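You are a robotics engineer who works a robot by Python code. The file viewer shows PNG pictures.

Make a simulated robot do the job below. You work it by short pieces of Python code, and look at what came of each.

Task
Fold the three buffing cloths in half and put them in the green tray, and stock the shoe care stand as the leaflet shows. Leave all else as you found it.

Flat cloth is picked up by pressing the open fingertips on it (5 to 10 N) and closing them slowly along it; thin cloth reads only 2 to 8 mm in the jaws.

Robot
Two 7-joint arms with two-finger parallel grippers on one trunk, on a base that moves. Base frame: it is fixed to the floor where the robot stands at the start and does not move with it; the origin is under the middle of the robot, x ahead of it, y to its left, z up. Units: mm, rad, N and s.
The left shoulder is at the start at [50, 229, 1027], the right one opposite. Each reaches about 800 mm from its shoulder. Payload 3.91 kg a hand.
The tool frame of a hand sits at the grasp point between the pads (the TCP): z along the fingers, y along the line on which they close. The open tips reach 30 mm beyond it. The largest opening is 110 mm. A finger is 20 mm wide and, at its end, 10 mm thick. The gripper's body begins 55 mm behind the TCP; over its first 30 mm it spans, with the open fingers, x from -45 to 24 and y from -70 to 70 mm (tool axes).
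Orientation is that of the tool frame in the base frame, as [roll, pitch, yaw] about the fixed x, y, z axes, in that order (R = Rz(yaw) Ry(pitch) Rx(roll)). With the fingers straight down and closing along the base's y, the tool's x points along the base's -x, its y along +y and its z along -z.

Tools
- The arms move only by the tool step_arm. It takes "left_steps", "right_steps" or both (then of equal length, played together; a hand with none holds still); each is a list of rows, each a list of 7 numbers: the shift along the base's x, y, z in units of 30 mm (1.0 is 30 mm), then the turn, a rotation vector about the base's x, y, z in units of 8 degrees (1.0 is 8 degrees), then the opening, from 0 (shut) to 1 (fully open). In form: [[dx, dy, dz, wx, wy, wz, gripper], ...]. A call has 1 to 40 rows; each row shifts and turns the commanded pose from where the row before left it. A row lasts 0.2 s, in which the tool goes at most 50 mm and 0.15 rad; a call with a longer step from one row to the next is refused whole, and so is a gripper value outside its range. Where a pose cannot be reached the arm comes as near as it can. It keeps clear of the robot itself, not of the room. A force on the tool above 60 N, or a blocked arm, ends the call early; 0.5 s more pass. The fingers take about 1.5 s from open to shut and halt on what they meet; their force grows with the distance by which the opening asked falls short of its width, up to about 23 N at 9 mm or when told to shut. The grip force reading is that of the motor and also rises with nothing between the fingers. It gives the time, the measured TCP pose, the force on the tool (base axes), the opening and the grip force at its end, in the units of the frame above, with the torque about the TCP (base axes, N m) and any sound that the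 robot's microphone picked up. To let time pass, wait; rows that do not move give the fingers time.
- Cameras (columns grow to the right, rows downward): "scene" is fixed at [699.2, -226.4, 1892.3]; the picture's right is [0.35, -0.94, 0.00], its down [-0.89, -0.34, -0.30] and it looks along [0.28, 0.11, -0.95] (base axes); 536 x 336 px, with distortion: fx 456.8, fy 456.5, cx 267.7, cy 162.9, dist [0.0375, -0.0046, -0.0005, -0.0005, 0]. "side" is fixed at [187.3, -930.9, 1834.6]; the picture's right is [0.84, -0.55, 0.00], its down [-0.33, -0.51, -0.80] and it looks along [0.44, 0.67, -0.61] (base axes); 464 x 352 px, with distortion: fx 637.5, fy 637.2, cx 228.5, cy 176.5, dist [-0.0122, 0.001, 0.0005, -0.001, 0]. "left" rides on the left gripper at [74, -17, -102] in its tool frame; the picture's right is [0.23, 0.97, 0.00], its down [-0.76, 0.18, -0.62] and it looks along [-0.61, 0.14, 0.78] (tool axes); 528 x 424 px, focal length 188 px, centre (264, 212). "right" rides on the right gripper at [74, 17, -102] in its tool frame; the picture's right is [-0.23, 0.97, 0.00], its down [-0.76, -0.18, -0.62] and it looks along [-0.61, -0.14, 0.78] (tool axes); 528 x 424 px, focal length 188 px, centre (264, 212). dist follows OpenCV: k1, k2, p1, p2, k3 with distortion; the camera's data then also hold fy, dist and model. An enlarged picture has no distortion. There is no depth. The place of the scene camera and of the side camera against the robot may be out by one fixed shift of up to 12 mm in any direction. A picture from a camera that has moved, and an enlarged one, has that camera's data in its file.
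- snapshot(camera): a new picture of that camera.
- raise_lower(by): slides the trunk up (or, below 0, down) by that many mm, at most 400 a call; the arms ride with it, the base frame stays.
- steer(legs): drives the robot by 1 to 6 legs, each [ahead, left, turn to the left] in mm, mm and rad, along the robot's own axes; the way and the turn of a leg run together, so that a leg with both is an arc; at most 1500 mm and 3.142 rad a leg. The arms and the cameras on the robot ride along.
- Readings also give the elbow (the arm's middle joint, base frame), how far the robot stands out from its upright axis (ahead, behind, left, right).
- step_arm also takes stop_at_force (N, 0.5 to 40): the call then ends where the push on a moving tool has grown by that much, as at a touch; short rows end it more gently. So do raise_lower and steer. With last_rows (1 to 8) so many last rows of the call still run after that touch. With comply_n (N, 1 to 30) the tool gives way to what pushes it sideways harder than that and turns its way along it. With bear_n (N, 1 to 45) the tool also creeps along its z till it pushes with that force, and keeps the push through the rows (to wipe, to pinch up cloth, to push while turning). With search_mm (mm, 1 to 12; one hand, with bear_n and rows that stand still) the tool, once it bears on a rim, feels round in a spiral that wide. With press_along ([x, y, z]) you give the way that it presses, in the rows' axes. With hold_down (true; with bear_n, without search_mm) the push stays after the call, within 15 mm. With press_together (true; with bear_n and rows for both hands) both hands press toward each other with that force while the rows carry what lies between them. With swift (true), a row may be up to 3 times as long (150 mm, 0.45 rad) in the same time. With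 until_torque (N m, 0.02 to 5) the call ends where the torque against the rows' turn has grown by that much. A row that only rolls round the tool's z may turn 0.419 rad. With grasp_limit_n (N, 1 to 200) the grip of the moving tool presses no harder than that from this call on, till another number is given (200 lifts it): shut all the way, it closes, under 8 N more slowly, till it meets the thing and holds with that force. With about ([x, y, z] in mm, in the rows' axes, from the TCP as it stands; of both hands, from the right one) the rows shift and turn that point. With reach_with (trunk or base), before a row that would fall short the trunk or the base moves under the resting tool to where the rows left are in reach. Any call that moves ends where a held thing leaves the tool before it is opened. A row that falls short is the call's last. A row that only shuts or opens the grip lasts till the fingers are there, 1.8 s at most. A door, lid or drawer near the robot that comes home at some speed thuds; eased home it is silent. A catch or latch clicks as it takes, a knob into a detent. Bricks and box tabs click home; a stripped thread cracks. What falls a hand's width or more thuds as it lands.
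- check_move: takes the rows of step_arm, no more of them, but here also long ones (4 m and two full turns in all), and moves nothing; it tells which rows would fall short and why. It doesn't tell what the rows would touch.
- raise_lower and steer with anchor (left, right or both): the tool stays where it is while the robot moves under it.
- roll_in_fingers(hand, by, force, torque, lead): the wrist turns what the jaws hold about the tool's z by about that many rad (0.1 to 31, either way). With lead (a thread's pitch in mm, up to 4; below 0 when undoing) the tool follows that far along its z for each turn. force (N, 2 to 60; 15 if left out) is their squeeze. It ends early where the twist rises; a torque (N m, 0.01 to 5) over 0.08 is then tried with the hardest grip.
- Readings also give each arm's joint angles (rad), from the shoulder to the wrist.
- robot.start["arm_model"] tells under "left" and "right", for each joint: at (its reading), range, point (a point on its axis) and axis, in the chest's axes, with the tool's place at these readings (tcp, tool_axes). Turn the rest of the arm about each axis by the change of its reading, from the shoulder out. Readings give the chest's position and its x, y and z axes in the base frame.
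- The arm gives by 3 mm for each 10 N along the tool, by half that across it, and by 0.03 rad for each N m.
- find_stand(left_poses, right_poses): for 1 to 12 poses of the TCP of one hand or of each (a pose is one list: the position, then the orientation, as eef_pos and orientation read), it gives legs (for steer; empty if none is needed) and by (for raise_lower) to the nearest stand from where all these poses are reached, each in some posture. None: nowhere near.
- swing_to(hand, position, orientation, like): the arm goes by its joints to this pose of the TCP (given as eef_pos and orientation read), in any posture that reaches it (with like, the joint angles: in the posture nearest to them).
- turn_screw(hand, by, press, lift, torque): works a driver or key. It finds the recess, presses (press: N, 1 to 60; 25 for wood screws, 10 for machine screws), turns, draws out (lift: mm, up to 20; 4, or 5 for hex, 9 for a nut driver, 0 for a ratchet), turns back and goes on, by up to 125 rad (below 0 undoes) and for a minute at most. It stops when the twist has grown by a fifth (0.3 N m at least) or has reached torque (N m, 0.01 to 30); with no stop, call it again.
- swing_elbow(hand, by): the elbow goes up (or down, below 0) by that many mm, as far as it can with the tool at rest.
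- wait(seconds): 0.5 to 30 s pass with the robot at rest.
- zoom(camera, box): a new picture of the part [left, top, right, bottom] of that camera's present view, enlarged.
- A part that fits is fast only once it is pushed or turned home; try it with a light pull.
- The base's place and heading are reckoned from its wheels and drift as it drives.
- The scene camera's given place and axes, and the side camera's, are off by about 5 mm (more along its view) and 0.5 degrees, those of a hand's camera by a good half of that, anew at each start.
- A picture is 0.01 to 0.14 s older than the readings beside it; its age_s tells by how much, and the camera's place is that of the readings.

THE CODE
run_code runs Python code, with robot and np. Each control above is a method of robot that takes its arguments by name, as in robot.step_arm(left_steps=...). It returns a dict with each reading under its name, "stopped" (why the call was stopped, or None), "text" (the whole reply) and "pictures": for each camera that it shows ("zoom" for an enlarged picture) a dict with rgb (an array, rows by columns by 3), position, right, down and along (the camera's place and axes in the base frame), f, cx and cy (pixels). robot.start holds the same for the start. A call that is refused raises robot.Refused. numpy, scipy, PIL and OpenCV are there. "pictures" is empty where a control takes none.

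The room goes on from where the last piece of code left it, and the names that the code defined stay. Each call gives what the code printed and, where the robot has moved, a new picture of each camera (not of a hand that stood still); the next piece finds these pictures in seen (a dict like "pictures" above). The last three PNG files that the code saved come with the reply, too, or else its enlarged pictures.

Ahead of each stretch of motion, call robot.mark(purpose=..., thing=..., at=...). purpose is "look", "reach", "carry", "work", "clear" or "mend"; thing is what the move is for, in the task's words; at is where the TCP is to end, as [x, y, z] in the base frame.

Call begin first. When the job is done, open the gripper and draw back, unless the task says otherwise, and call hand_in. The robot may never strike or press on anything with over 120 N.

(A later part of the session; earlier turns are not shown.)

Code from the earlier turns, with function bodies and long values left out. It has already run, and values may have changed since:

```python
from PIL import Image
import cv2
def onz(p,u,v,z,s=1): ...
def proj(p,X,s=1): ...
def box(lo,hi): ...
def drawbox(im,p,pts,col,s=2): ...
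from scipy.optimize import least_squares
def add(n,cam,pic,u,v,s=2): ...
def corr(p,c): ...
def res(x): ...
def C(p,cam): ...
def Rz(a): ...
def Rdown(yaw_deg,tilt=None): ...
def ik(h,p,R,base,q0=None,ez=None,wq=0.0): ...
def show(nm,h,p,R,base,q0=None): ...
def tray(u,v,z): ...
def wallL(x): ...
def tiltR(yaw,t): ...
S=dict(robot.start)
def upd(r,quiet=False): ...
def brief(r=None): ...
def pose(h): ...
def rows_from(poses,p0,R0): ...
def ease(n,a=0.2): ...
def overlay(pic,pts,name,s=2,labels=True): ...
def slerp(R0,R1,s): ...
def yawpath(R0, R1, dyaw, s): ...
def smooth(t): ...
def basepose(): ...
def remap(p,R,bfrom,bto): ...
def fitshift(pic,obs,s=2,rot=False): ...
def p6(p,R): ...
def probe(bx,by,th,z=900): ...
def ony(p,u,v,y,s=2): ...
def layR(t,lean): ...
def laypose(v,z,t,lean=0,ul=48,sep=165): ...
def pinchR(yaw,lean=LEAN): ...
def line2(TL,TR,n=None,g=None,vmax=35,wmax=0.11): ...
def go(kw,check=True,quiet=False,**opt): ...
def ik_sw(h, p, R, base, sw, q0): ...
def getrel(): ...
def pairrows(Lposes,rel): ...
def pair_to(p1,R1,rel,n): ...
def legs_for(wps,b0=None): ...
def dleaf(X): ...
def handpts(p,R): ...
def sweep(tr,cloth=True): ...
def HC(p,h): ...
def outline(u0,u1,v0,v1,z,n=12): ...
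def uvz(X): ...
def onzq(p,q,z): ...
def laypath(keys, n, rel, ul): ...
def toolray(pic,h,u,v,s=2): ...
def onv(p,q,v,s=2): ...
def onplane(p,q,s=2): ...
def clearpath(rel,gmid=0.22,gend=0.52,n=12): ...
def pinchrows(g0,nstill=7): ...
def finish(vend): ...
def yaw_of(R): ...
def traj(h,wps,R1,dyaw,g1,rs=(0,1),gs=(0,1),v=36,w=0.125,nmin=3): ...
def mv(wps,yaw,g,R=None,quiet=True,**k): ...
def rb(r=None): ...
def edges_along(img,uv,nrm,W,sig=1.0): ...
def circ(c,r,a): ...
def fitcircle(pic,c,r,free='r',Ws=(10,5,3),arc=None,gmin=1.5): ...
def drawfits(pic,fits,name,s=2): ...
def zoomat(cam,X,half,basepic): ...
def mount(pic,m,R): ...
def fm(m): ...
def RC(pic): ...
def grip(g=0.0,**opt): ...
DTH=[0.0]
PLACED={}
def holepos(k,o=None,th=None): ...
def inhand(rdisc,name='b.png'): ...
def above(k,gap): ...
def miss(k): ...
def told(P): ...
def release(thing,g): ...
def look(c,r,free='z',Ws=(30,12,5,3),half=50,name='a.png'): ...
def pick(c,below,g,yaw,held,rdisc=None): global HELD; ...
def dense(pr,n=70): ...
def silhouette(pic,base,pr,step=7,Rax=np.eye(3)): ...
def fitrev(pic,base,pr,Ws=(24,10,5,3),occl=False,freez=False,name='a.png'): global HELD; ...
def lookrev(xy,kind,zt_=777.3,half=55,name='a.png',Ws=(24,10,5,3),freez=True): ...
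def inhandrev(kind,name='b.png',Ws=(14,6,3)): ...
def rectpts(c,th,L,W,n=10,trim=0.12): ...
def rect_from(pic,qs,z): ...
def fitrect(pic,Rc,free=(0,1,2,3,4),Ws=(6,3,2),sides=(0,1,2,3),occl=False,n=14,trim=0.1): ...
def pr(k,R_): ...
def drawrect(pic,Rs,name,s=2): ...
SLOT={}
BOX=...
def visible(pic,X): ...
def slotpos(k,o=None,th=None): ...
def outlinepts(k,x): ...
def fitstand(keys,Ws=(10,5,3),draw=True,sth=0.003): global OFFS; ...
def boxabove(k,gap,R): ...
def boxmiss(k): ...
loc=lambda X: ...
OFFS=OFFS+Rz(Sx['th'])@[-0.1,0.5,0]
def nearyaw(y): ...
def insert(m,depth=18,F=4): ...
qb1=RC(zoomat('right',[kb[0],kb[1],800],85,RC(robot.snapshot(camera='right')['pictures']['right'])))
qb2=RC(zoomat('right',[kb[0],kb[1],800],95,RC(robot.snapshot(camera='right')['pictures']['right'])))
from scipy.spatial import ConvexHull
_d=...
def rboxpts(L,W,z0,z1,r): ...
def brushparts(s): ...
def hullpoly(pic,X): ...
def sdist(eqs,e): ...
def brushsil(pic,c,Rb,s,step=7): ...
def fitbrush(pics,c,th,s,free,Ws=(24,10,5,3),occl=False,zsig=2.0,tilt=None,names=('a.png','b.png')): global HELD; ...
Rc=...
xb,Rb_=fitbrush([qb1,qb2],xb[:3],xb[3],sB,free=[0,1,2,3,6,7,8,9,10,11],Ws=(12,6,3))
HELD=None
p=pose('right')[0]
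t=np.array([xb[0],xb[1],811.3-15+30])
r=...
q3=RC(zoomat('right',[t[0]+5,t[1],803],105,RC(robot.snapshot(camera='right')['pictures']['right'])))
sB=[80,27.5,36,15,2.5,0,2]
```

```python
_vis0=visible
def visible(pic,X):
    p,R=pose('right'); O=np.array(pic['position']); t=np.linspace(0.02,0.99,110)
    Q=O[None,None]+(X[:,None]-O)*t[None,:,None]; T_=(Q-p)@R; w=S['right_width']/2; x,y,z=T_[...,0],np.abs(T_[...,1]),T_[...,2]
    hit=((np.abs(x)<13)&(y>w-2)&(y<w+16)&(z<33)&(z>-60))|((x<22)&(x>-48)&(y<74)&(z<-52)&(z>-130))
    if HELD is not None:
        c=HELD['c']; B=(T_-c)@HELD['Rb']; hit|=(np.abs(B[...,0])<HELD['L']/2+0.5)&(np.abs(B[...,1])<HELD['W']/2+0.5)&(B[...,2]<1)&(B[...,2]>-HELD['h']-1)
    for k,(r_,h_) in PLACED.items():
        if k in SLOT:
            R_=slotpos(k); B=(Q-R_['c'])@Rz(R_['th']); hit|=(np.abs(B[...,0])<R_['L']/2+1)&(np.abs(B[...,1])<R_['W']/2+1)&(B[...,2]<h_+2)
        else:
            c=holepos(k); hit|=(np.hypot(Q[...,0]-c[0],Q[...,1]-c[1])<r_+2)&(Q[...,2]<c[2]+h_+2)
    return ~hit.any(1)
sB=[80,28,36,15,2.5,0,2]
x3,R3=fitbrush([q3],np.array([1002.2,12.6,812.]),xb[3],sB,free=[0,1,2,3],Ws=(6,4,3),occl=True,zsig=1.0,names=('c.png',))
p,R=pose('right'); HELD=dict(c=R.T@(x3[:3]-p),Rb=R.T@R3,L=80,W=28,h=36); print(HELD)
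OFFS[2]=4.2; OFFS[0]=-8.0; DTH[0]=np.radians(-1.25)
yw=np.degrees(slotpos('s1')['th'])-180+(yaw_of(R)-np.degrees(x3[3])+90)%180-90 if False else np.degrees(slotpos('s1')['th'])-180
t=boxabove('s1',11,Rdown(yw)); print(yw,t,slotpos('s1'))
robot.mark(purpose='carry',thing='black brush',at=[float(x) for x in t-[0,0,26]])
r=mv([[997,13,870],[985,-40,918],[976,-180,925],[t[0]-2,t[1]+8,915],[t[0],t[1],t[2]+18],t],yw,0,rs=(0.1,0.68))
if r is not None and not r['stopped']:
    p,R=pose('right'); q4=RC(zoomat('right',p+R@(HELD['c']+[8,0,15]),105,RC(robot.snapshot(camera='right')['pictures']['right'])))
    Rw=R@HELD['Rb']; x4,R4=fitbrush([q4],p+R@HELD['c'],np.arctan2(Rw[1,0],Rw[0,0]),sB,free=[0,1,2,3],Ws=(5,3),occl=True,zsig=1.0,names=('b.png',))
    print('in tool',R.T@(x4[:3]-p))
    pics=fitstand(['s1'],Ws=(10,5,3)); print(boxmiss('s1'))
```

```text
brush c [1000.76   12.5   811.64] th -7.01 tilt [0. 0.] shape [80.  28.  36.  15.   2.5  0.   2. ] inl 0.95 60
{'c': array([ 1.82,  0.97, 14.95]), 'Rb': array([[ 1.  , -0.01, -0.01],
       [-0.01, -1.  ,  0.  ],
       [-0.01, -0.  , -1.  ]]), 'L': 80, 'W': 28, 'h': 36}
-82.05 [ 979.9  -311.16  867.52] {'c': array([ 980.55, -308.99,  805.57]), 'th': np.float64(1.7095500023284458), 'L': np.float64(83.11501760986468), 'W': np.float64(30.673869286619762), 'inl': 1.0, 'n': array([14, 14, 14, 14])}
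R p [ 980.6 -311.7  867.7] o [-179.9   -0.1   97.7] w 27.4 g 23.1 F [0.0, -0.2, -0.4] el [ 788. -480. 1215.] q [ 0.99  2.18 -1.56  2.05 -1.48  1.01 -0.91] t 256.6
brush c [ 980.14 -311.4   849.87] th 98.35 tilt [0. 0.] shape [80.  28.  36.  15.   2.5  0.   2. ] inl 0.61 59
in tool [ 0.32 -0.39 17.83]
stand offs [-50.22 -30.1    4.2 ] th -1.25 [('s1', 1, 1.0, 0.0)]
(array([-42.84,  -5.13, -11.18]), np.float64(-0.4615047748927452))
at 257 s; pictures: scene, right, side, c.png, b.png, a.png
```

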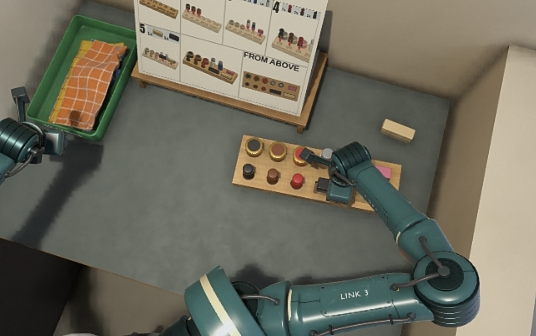

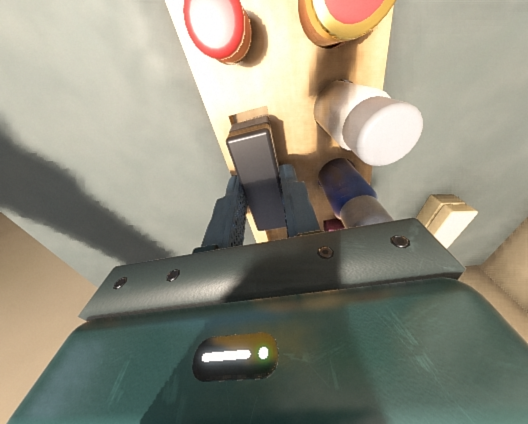

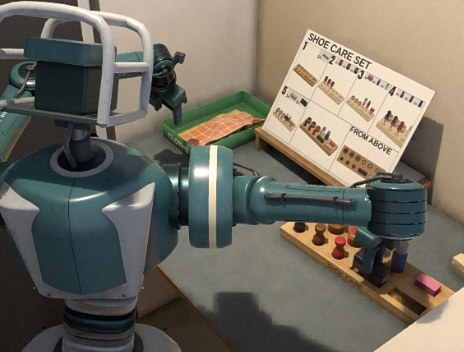

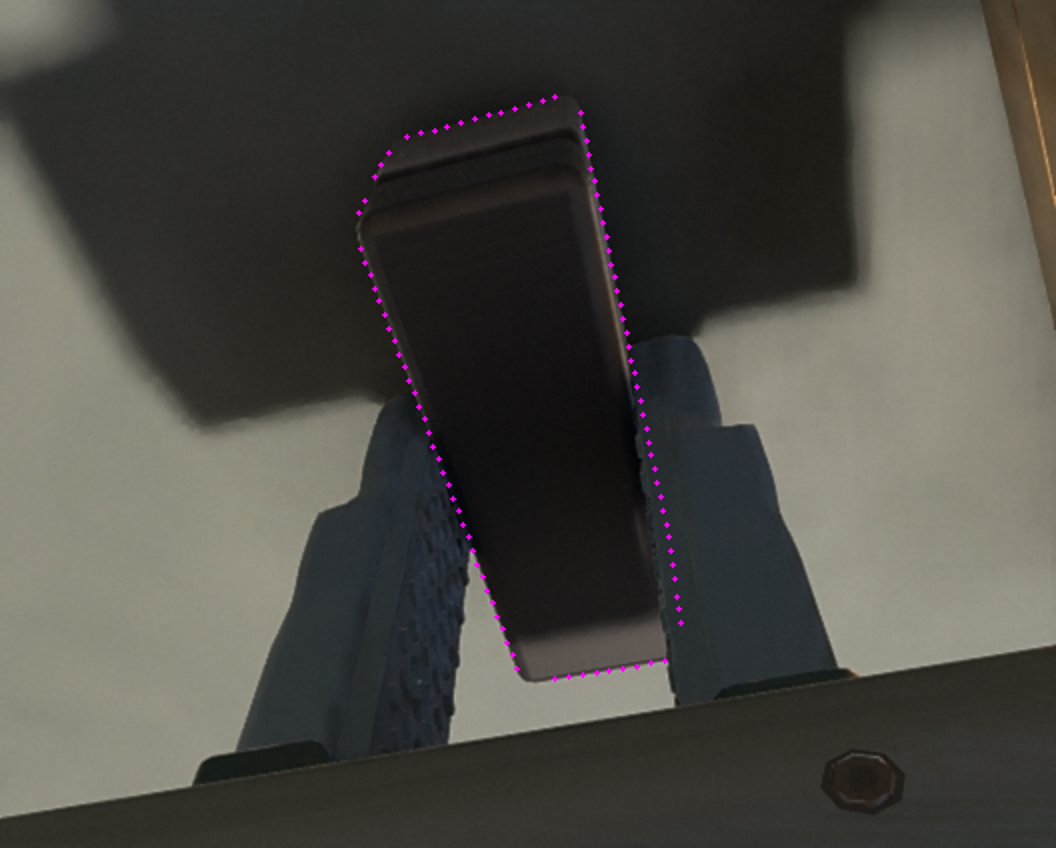

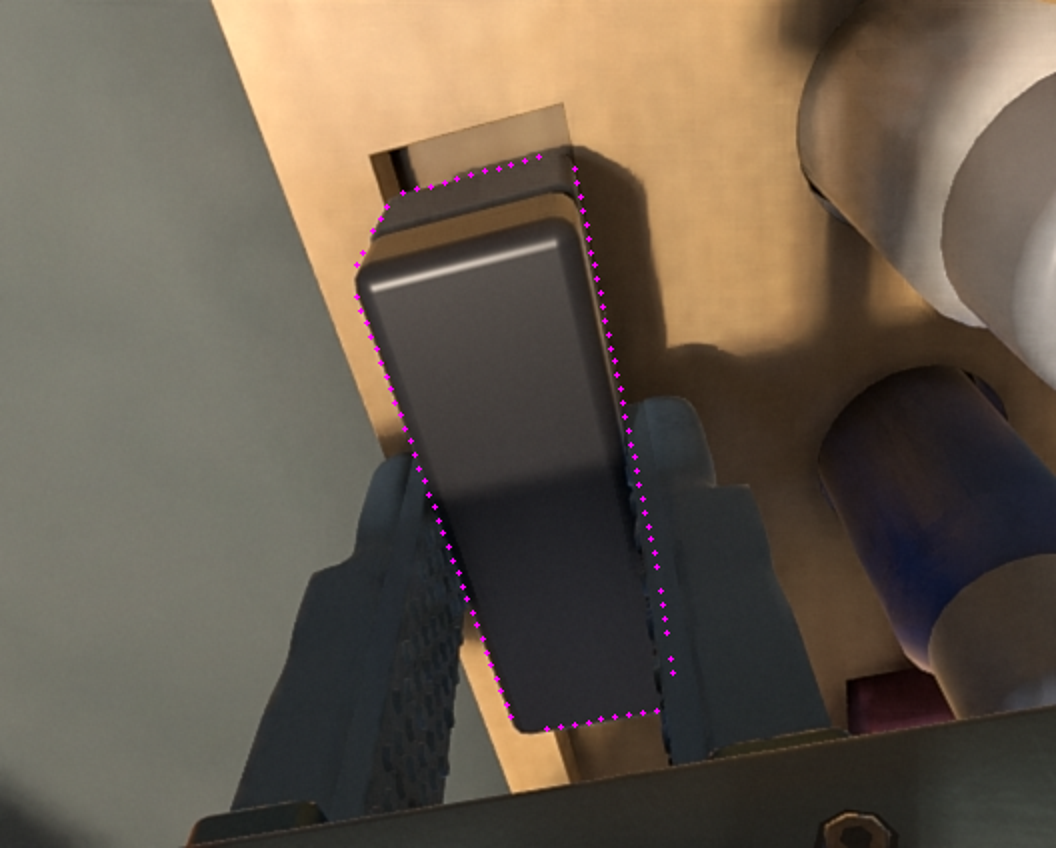

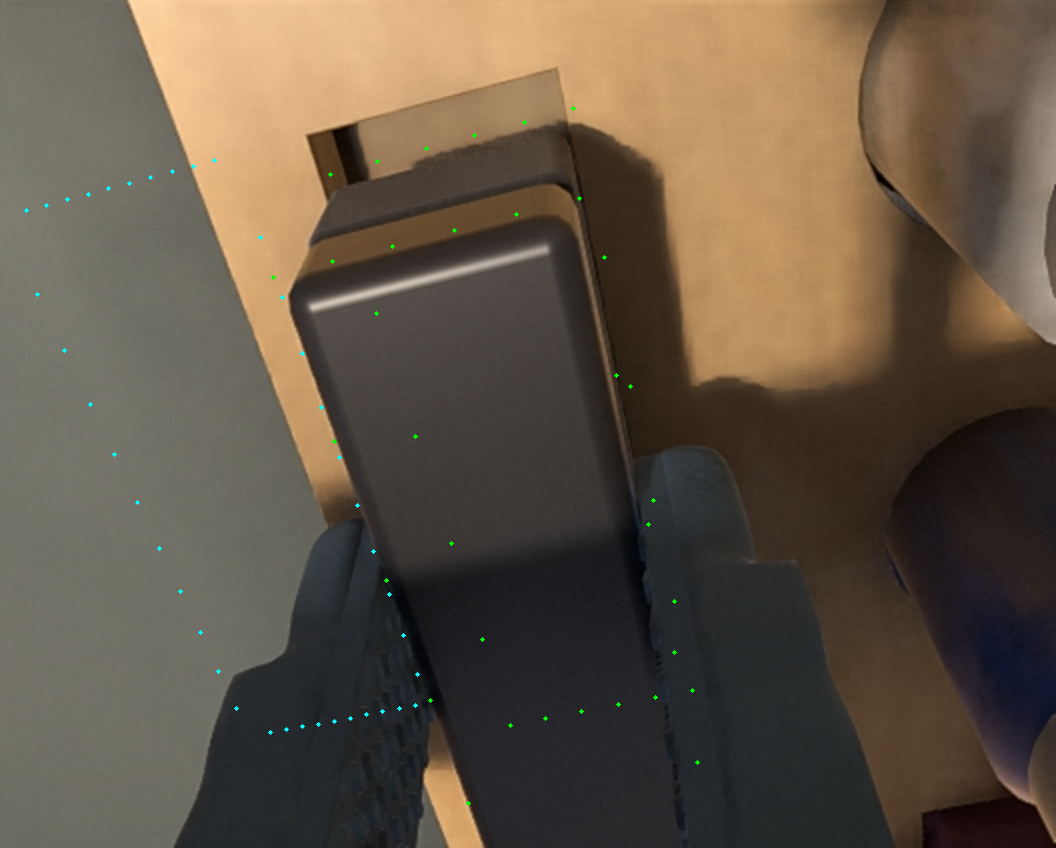

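```python
OFFS=np.array([-8.0,-24.4,4.2]); DTH[0]=np.radians(-1.25)
p,R=pose('right')
def on2(q,u,v,z): return onz(q,(u-0.5)/2,(v-0.5)/2,z)
for z in(804,805.5,807):
    A=on2(pics['s1'],307,135,z); B=on2(pics['s1'],557,68,z); E0=on2(q4,212,0,z); E1=on2(q4,512,793,z); E2=on2(q4,383,452,z)
    d=(E0-E1)/np.linalg.norm(E0-E1)
    print(z,A,B,'W %.2f'%np.linalg.norm(A-B),'end ang %.2f'%(np.degrees(np.arctan2(*(B-A)[1::-1]))+90),'edge ang %.2f %.2f'%(np.degrees(np.arctan2(d[1],d[0])),np.degrees(np.arctan2(*(E0-E2)[1::-1]))),'centre',(A+B)/2-41.5*d)
for zt in(14,15,16.5,18):
    c0=p+R@np.array([1.82-(zt-15)*0.55,0,zt])
    x4,R4=fitbrush([q4],c0,np.radians(98.2),sB,free=[0,1,3],Ws=(4,3),occl=True,names=('b.png',)); print('  in tool',R.T@(x4[:3]-p))
x4,R4=fitbrush([q4],p+R@np.array([1.8,0,15]),np.radians(98.2),sB,free=[0,1,2,3,4,5],tilt=0.03,zsig=0.5,Ws=(5,3),occl=True,names=('b.png',)); print('  in tool',R.T@(x4[:3]-p),'bottom',x4[:3]+R4@[0,0,-36])
```

```text
804 [ 957.06 -270.2   804.  ] [ 987.54 -265.87  804.  ] W 30.79 end ang 98.08 edge ang 97.85 97.85 centre [ 977.97 -309.15  804.  ]
805.5 [ 957.37 -269.92  805.5 ] [ 987.56 -265.64  805.5 ] W 30.50 end ang 98.08 edge ang 97.85 97.85 centre [ 978.13 -308.89  805.5 ]
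807 [ 957.67 -269.65  807.  ] [ 987.58 -265.4   807.  ] W 30.21 end ang 98.08 edge ang 97.85 97.85 centre [ 978.3  -308.64  807.  ]
brush c [ 981.07 -309.8   853.7 ] th 98.30 tilt [0. 0.] shape [80.  28.  36.  15.   2.5  0.   2. ] inl 0.52 62
  in tool [ 1.79  0.74 14.  ]
brush c [ 980.81 -310.03  852.7 ] th 98.29 tilt [0. 0.] shape [80.  28.  36.  15.   2.5  0.   2. ] inl 0.52 62
  in tool [ 1.6   0.46 15.  ]
brush c [ 980.4  -310.48  851.2 ] th 98.39 tilt [0. 0.] shape [80.  28.  36.  15.   2.5  0.   2. ] inl 0.61 59
  in tool [ 1.21 -0.   16.5 ]
brush c [ 980.1  -311.44  849.7 ] th 98.34 tilt [0. 0.] shape [80.  28.  36.  15.   2.5  0.   2. ] inl 0.62 58
  in tool [ 0.28 -0.43 18.  ]
brush c [ 980.86 -311.21  851.51] th 97.77 tilt [ 2.2  -1.79] shape [80.  28.  36.  15.   2.5  0.   2. ] inl 0.82 74
  in tool [ 0.42  0.35 16.19] bottom [ 979.34 -310.28  815.55]
at 257 s; pictures: b.png
```

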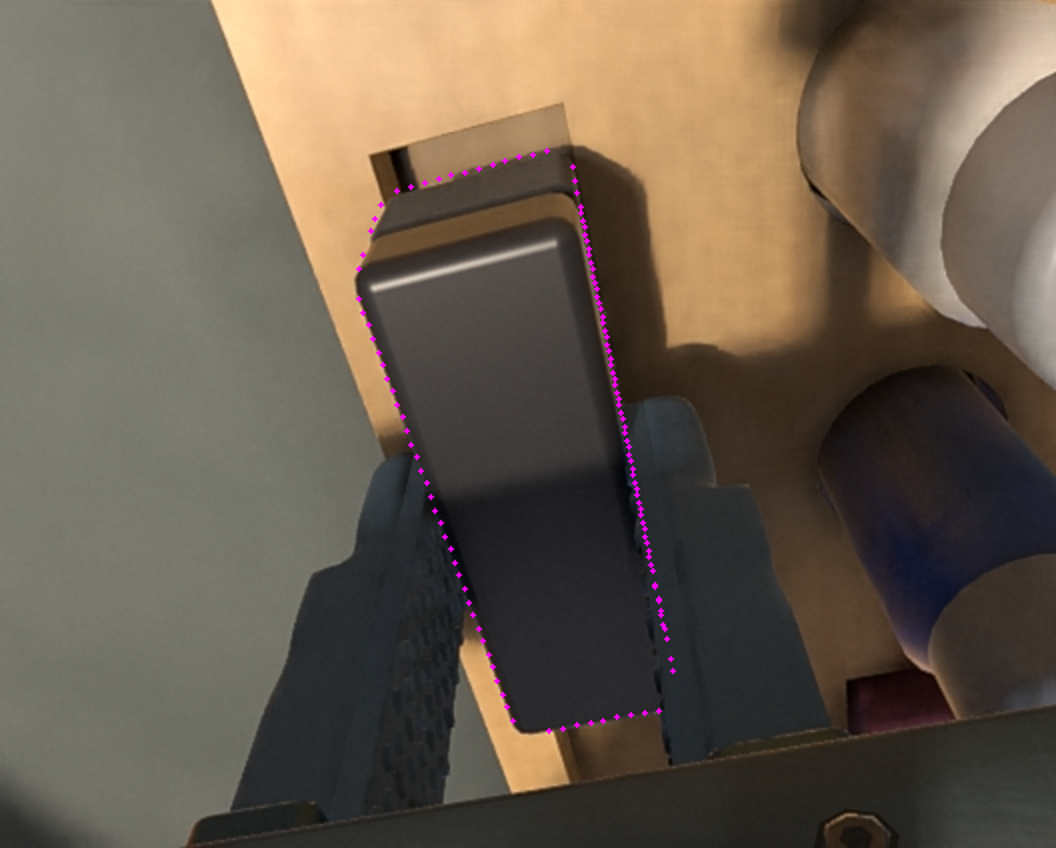

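```python
OFFS=OFFS+np.r_[np.array([978.13,-308.89])-slotpos('s1')['c'][:2],0]; print(OFFS)
m=np.array([-2.1,1.3,-10.5])
robot.mark(purpose='carry',thing='black brush',at=[float(x) for x in pose('right')[0]+[m[0],m[1],-26]])
d=insert(m,depth=19)
q5=RC(zoomat('right',slotpos('s1')['c']+[0,8,10],105,RC(robot.snapshot(camera='right')['pictures']['right'])))
Image.fromarray(q5['rgb']).resize((1056,848),Image.BICUBIC).save('a.png')
```

```text
[-10.42 -24.42   4.2 ]
stopped
R p [ 978.  -309.7  842. ] o [-179.9    0.    97.7] w 27.4 g 23.4 F [-0.1, 0.1, 0.8] el [ 800. -477. 1206.] q [ 1.    2.14 -1.63  2.04 -1.53  0.95 -0.87] t 258.8
depth below rim 15.2
at 259 s; pictures: scene, right, side, a.png
```

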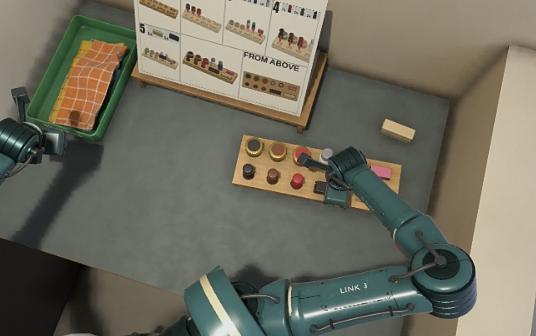

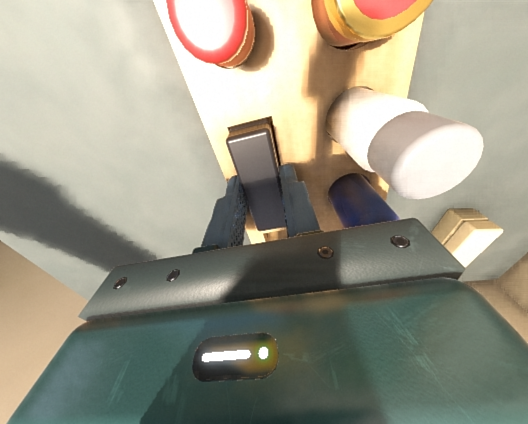

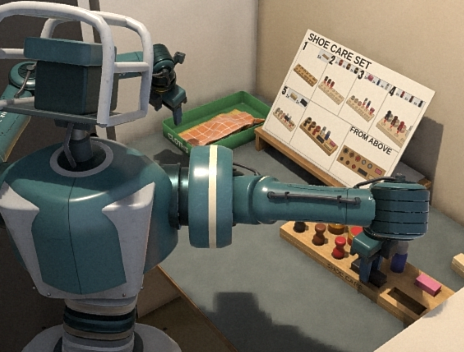

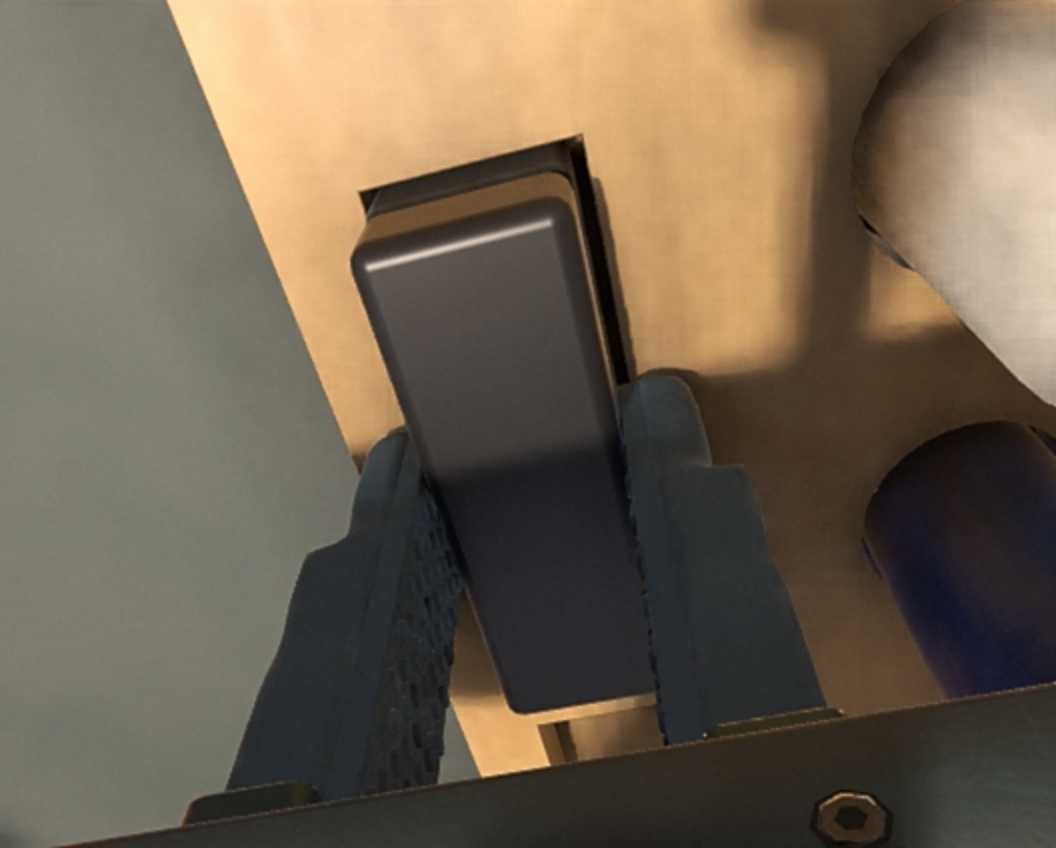

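```python
release('black brush',0.38); HELD=None; PLACED['s1']=(0,21)
kt=told(np.r_[BOX['tan']['c'][:2],811.]); print(kt)
p=pose('right')[0]
robot.mark(purpose='reach',thing='tan brush',at=[float(kt[0]),float(kt[1]),827.])
r=mv([[p[0],p[1],890],[p[0]+8,p[1]-15,928],[1085,-385,935],[kt[0]-12,kt[1]+3,900],[kt[0],kt[1],862]],-93.5,0.42,rs=(0.3,0.9),gs=(0.4,0.9))
if r is not None and not r['stopped']:
    q6=RC(zoomat('right',[kt[0],kt[1]+5,800],85,RC(robot.snapshot(camera='right')['pictures']['right'])))
    im=np.ascontiguousarray(q6['rgb'].copy()); Image.fromarray(im).resize((1056,848),Image.BICUBIC).save('c.png')
    x6,R6=fitbrush([q6],np.array([kt[0],kt[1],811.5]),np.radians(86.4),sB,free=[0,1,2,3],Ws=(24,12,6,3),occl=True,zsig=1.0)
```

```text
R p [ 978.  -309.8  841.9] o [-179.9    0.    97.7] w 42.2 g 0.0 F [-0.1, 0.2, -0.2] el [ 800. -477. 1206.] q [ 1.    2.14 -1.63  2.04 -1.53  0.95 -0.87] t 259.4
[1185.28 -422.79  815.2 ]
R p [1185.6 -423.6  862.2] o [180.   -0.3  86.8] w 45.4 g 0.2 F [-0.3, 0.1, -0.3] el [ 898. -404. 1136.] q [ 0.95  1.68 -1.48  0.79 -1.13  1.26 -1.52] t 262.7
brush c [1183.65 -425.62  807.73] th 86.27 tilt [0. 0.] shape [80.  28.  36.  15.   2.5  0.   2. ] inl 0.87 104
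at 263 s; pictures: scene, right, side, c.png, a.png
```

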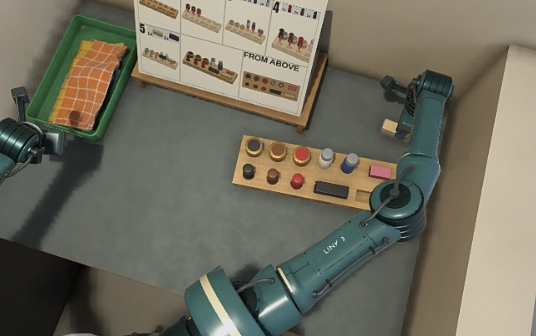

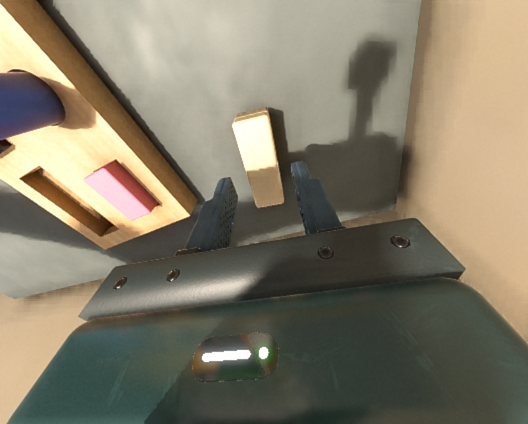

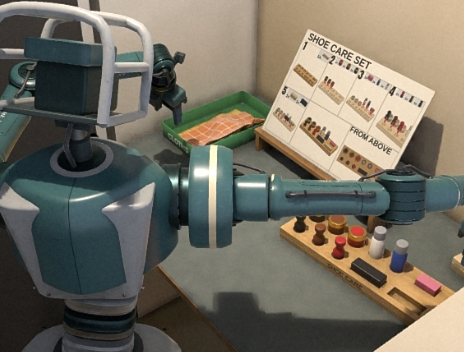

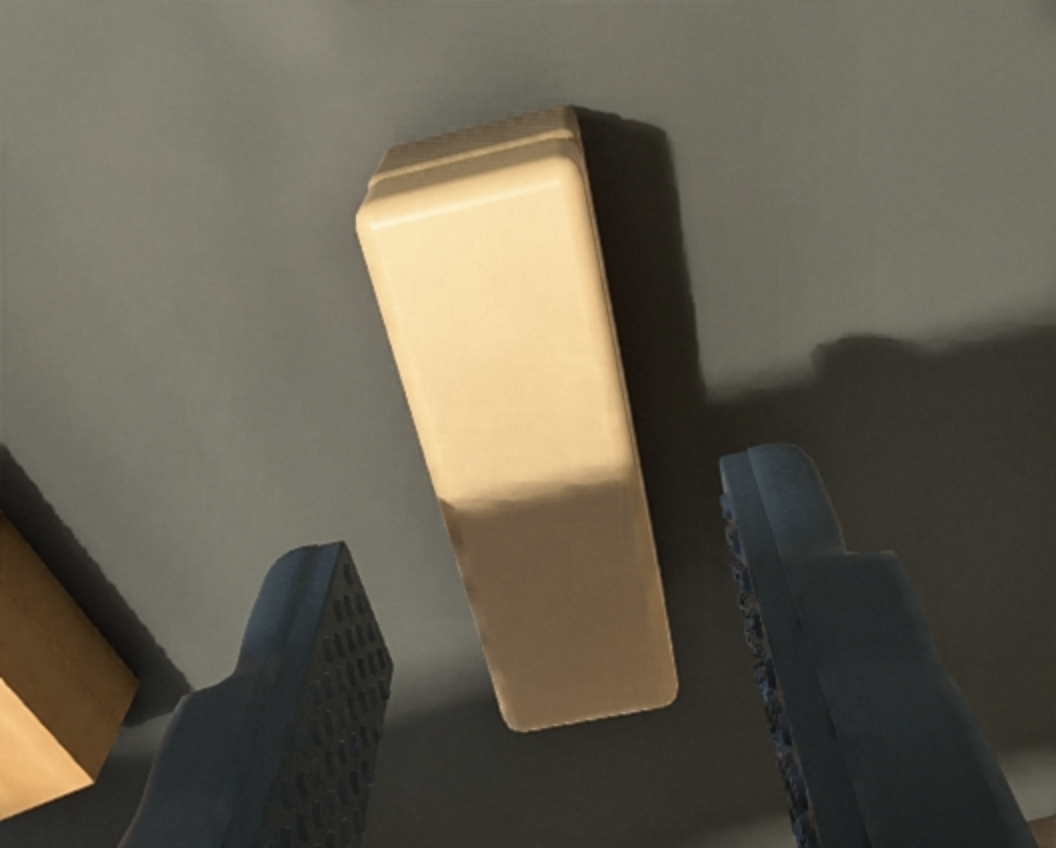

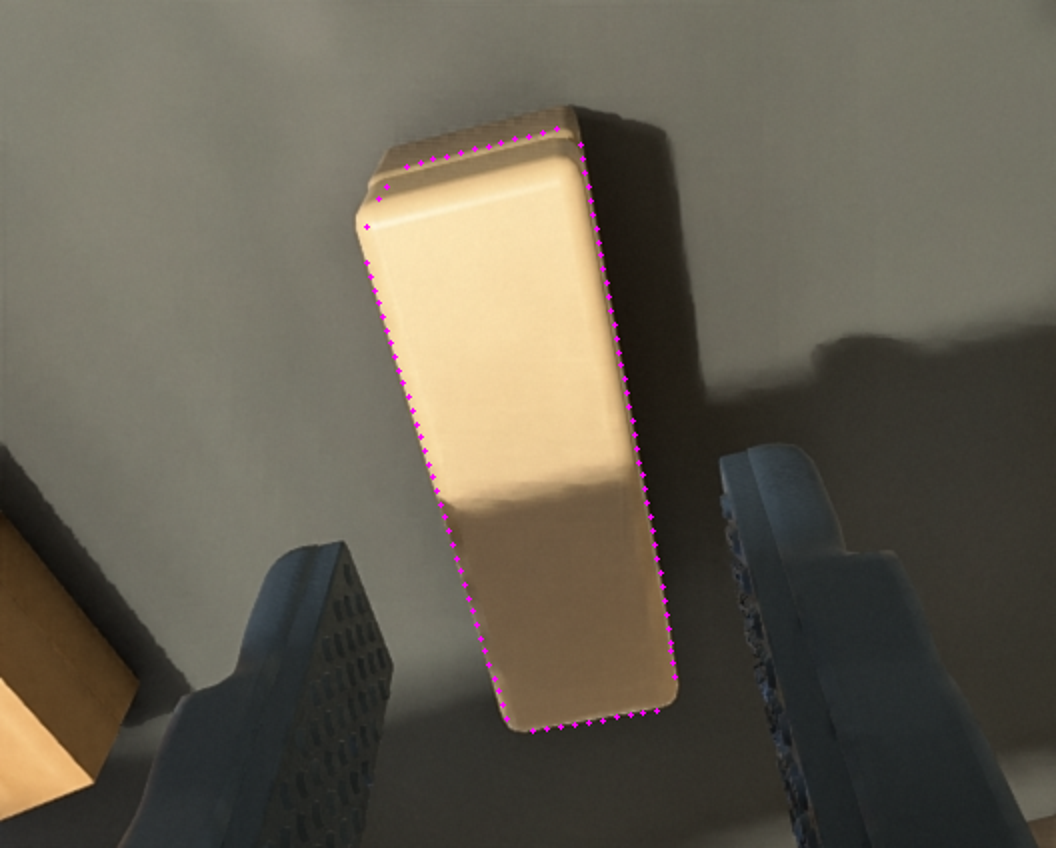

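```python
x6,R6=fitbrush([q6],np.array([1184.3,-422.3,812.]),np.radians(86.3),sB,free=[0,1,2,3],Ws=(4,3,2),occl=True,zsig=3.0)
# slot s2 is in full view from here too
base=RC(robot.snapshot(camera='right')['pictures']['right']); print(proj(base,np.array([slotpos('s2')['c']])))
```

```text
brush c [1184.2  -422.44  810.71] th 86.05 tilt [0. 0.] shape [80.  28.  36.  15.   2.5  0.   2. ] inl 0.90 106
[[ 78.05 203.93]]
at 263 s; pictures: a.png
```

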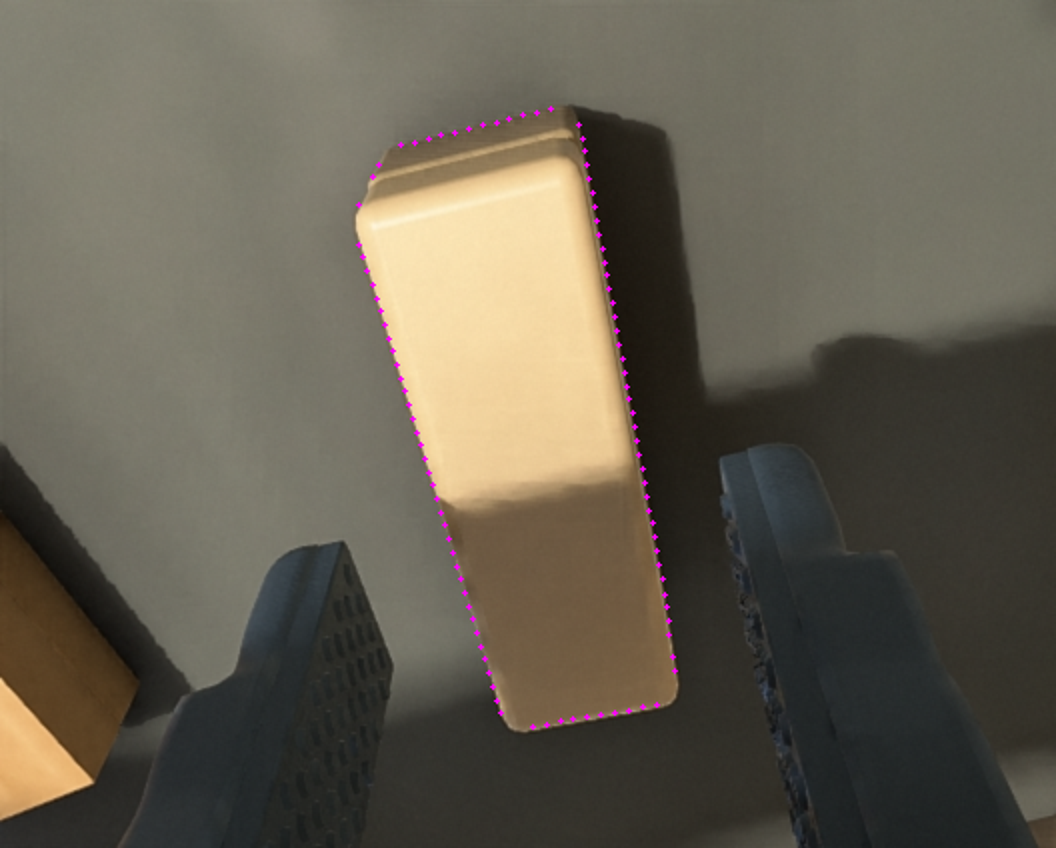

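```python
t=np.array([x6[0],x6[1],826.0])
r=mv([[t[0],t[1],845],t],-93.9,0.42,v=22)
assert r is not None and not r['stopped']
grip(0)
p,R=pose('right'); q7=RC(zoomat('right',[t[0],t[1]+6,800],105,RC(robot.snapshot(camera='right')['pictures']['right'])))
x7,R7=fitbrush([q7],x6[:3],x6[3],sB,free=[0,1,2,3],Ws=(5,3,2),occl=True,zsig=1.0)
HELD=dict(c=R.T@(x7[:3]-p),Rb=R.T@R7,L=80,W=28,h=36); print(HELD)
```

```text
R p [1183.8 -422.4  826.3] o [179.9   0.1  85.7] w 45.4 g 0.0 F [-0.5, 0.0, -0.1] el [ 905. -395. 1126.] q [ 0.9   1.63 -1.56  0.76 -1.03  1.16 -1.53] t 263.8
R p [1184.1 -422.4  826.2] o [179.9   0.1  85.7] w 27.4 g 22.7 F [0.0, -0.3, 0.1] el [ 905. -395. 1126.] q [ 0.9   1.63 -1.56  0.76 -1.03  1.16 -1.53] t 264.5
brush c [1184.2  -421.98  811.85] th 86.34 tilt [0. 0.] shape [80.  28.  36.  15.   2.5  0.   2. ] inl 0.97 61
{'c': array([ 0.46,  0.05, 14.34]), 'Rb': array([[ 1.  , -0.01, -0.  ],
       [-0.01, -1.  ,  0.  ],
       [-0.  , -0.  , -1.  ]]), 'L': 80, 'W': 28, 'h': 36}
at 265 s; pictures: scene, right, side, a.png
```

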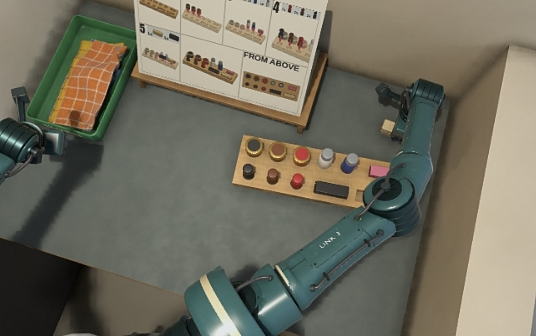

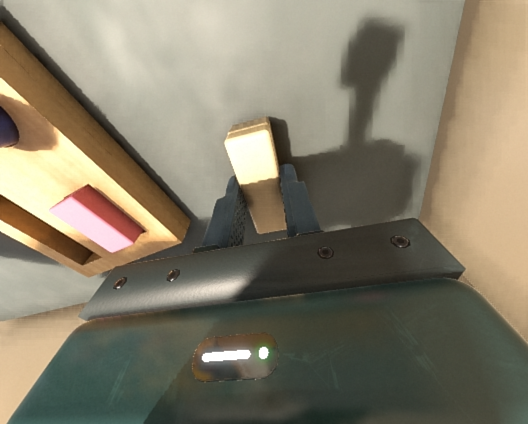

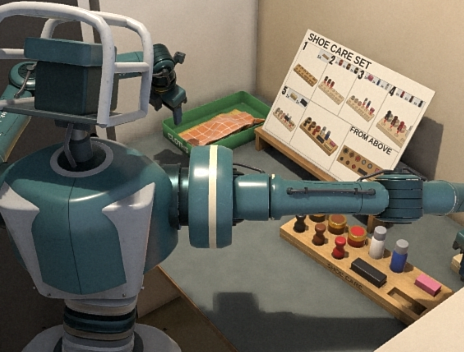

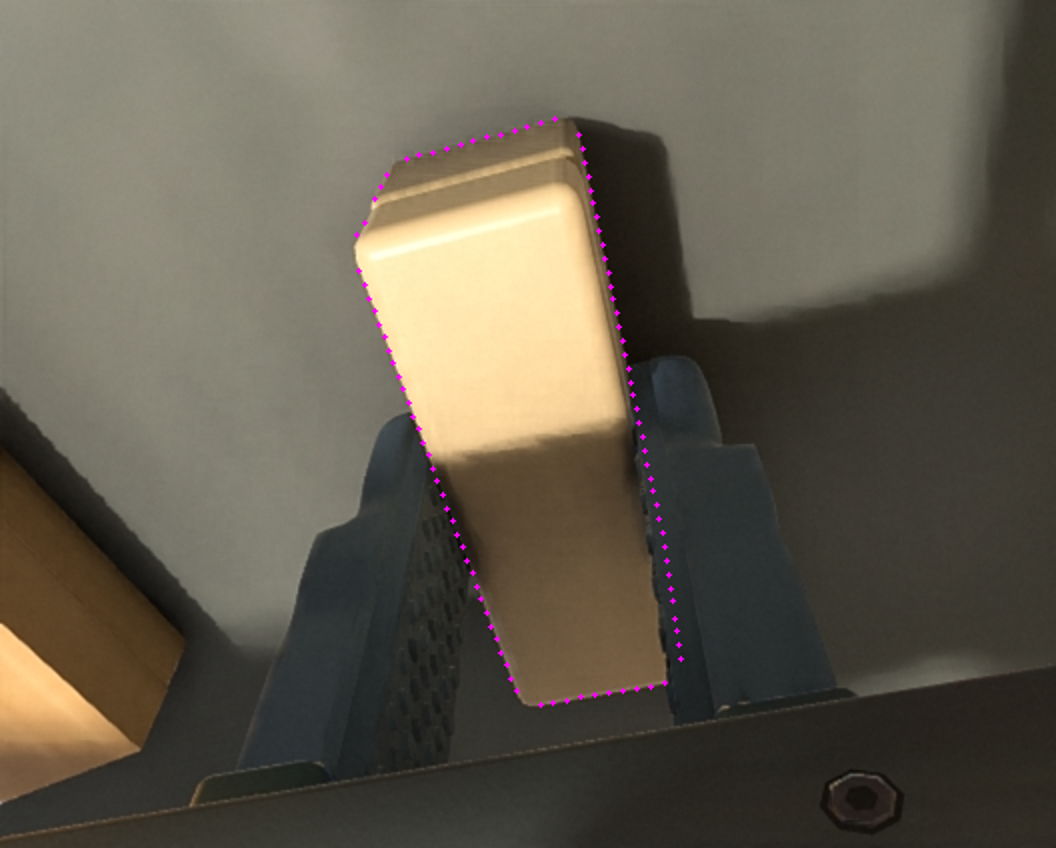

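```python
yw=-82.3
t=boxabove('s2',11,Rdown(yw)); print(t,slotpos('s2'))
robot.mark(purpose='carry',thing='tan brush',at=[float(x) for x in t-[0,0,26]])
r=mv([[1178,-422,865],[1120,-421,898],[1030,-415,900],[t[0]+2,t[1],t[2]+14],t],yw,0,rs=(0.15,0.85))
if r is not None and not r['stopped']:
    p,R=pose('right'); q8=RC(zoomat('right',p+R@(HELD['c']+[12,0,20]),105,RC(robot.snapshot(camera='right')['pictures']['right'])))
    Rw=R@HELD['Rb']; x8,R8=fitbrush([q8],p+R@HELD['c'],np.arctan2(Rw[1,0],Rw[0,0]),sB,free=[0,1,2,3],Ws=(4,3),occl=True,zsig=0.5,names=('b.png',))
    print('in tool',R.T@(x8[:3]-p))
    sp=slotpos('s2'); q9=RC(zoomat('right',sp['c']+Rz(sp['th'])@[30,0,0],55,RC(robot.snapshot(camera='right')['pictures']['right'])))
    im=np.ascontiguousarray(cv2.resize(q9['rgb'],None,fx=2,fy=2,interpolation=cv2.INTER_CUBIC))
    cs=np.array([sp['c']+Rz(sp['th'])@[41.5,sy*15.35,0] for sy in(1,-1)]); print(proj(q9,cs,2))
    for u,v in proj(q9,cs,2): cv2.circle(im,(int(round(u)),int(round(v))),3,(0,255,255),1)
    Image.fromarray(im).save('a.png')
```

```text
[ 992.33 -410.75  866.91] {'c': array([ 992.25, -410.22,  805.57]), 'th': np.float64(1.7095500023284458), 'L': np.float64(82.90360996517055), 'W': np.float64(30.743217991023233), 'inl': 1.0, 'n': array([14, 14, 14, 14])}
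R p [ 991.9 -410.6  866.5] o [179.8   0.1  97.9] w 27.4 g 22.7 F [-0.3, 0.1, -0.4] el [ 756. -492. 1224.] q [ 1.02  2.3  -1.7   1.85 -1.34  0.96 -1.29] t 266.7
brush c [ 991.67 -410.4   852.2 ] th 98.46 tilt [0. 0.] shape [80.  28.  36.  15.   2.5  0.   2. ] inl 0.95 60
in tool [ 0.26 -0.26 14.3 ]
[[314.52 329.13]
 [688.74 232.13]]
at 267 s; pictures: scene, right, side, b.png, a.png
```

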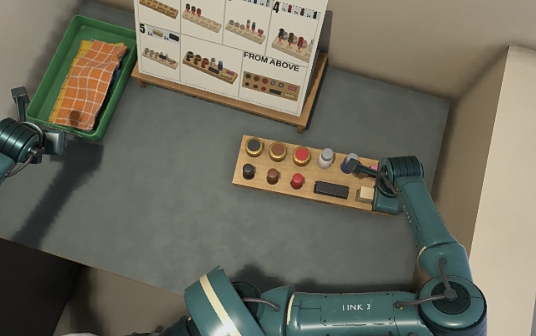

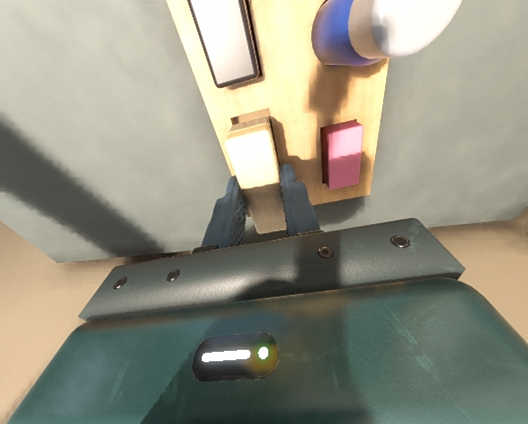

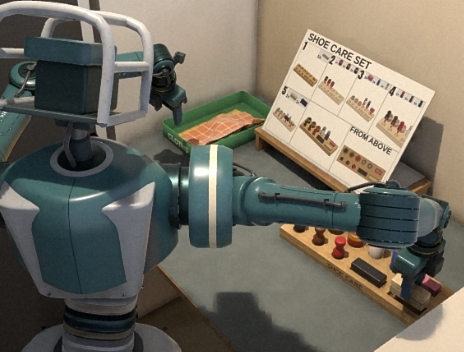

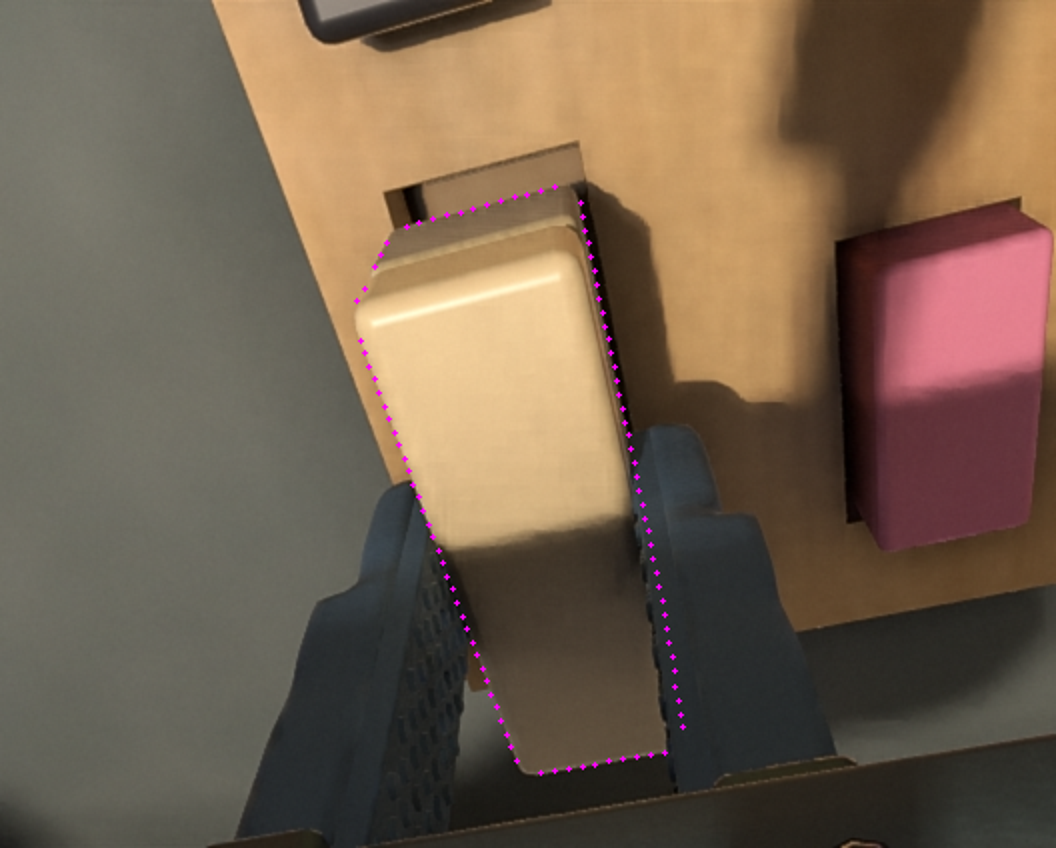

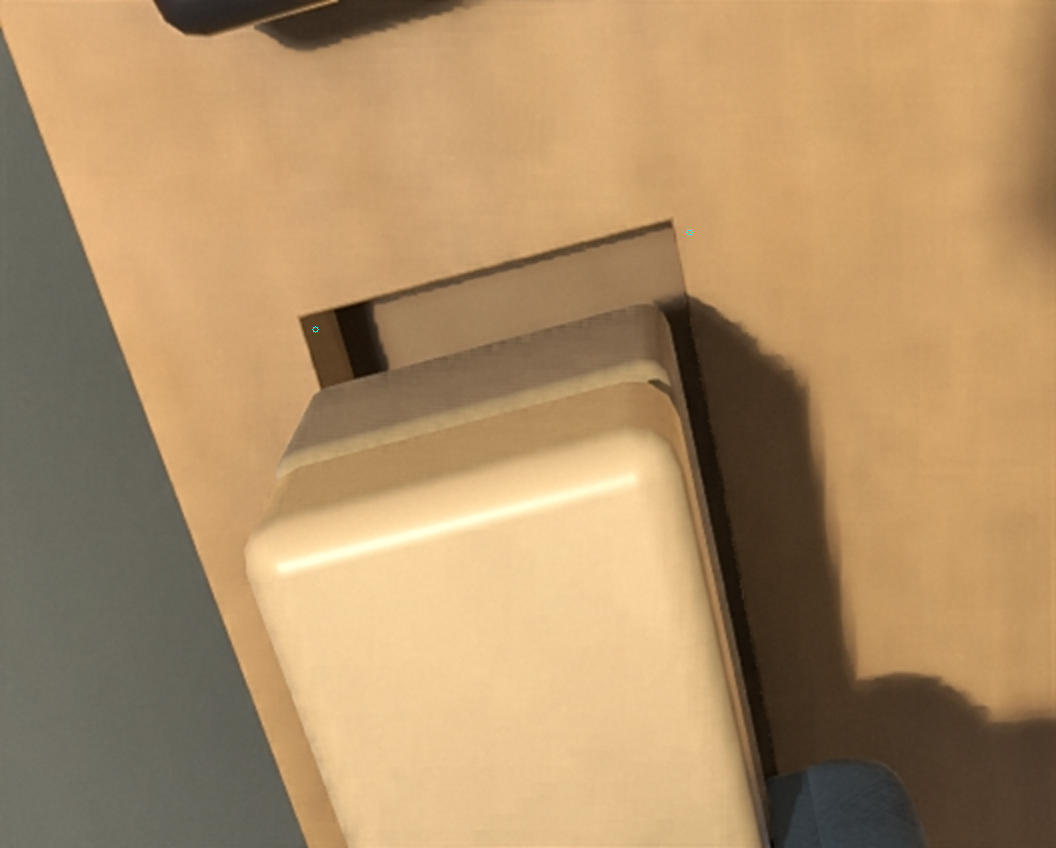

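```python
z=805.5; A=on2(q9,299,317,z); B=on2(q9,672,219,z); B2=on2(q9,776,772,z); d=(B-B2)/np.linalg.norm(B-B2); ang=np.degrees(np.arctan2(d[1],d[0]))
cs_=(A+B)/2-41.5*d; print('W',np.linalg.norm(A-B),'ang',ang,'centre',cs_)
m=cs_-(x8[:3]+[0,0,-36]); da=ang-np.degrees(x8[3]); print(m,da)
if np.linalg.norm(m[:2])<2.5 and abs(da)<0.9:
    robot.mark(purpose='carry',thing='tan brush',at=[float(x) for x in pose('right')[0]+[m[0],m[1],-26]])
    d=insert(m,depth=19)
    q5=RC(zoomat('right',slotpos('s2')['c']+[0,8,10],105,RC(robot.snapshot(camera='right')['pictures']['right'])))
    Image.fromarray(q5['rgb']).resize((1056,848),Image.BICUBIC).save('a.png')
```

```text
W 30.54951191280782 ang 97.71469843767306 centre [ 990.91 -409.26  805.5 ]
[ -0.76   1.14 -10.7 ] -0.7458051229805278
stopped
R p [ 991.8 -409.   839.6] o [179.8   0.1  97.9] w 27.4 g 23.3 F [0.1, -0.1, 0.4] el [ 769. -489. 1216.] q [ 1.02  2.24 -1.77  1.83 -1.36  0.88 -1.27] t 269.0
depth below rim 16.2
at 269 s; pictures: scene, right, side, a.png
```

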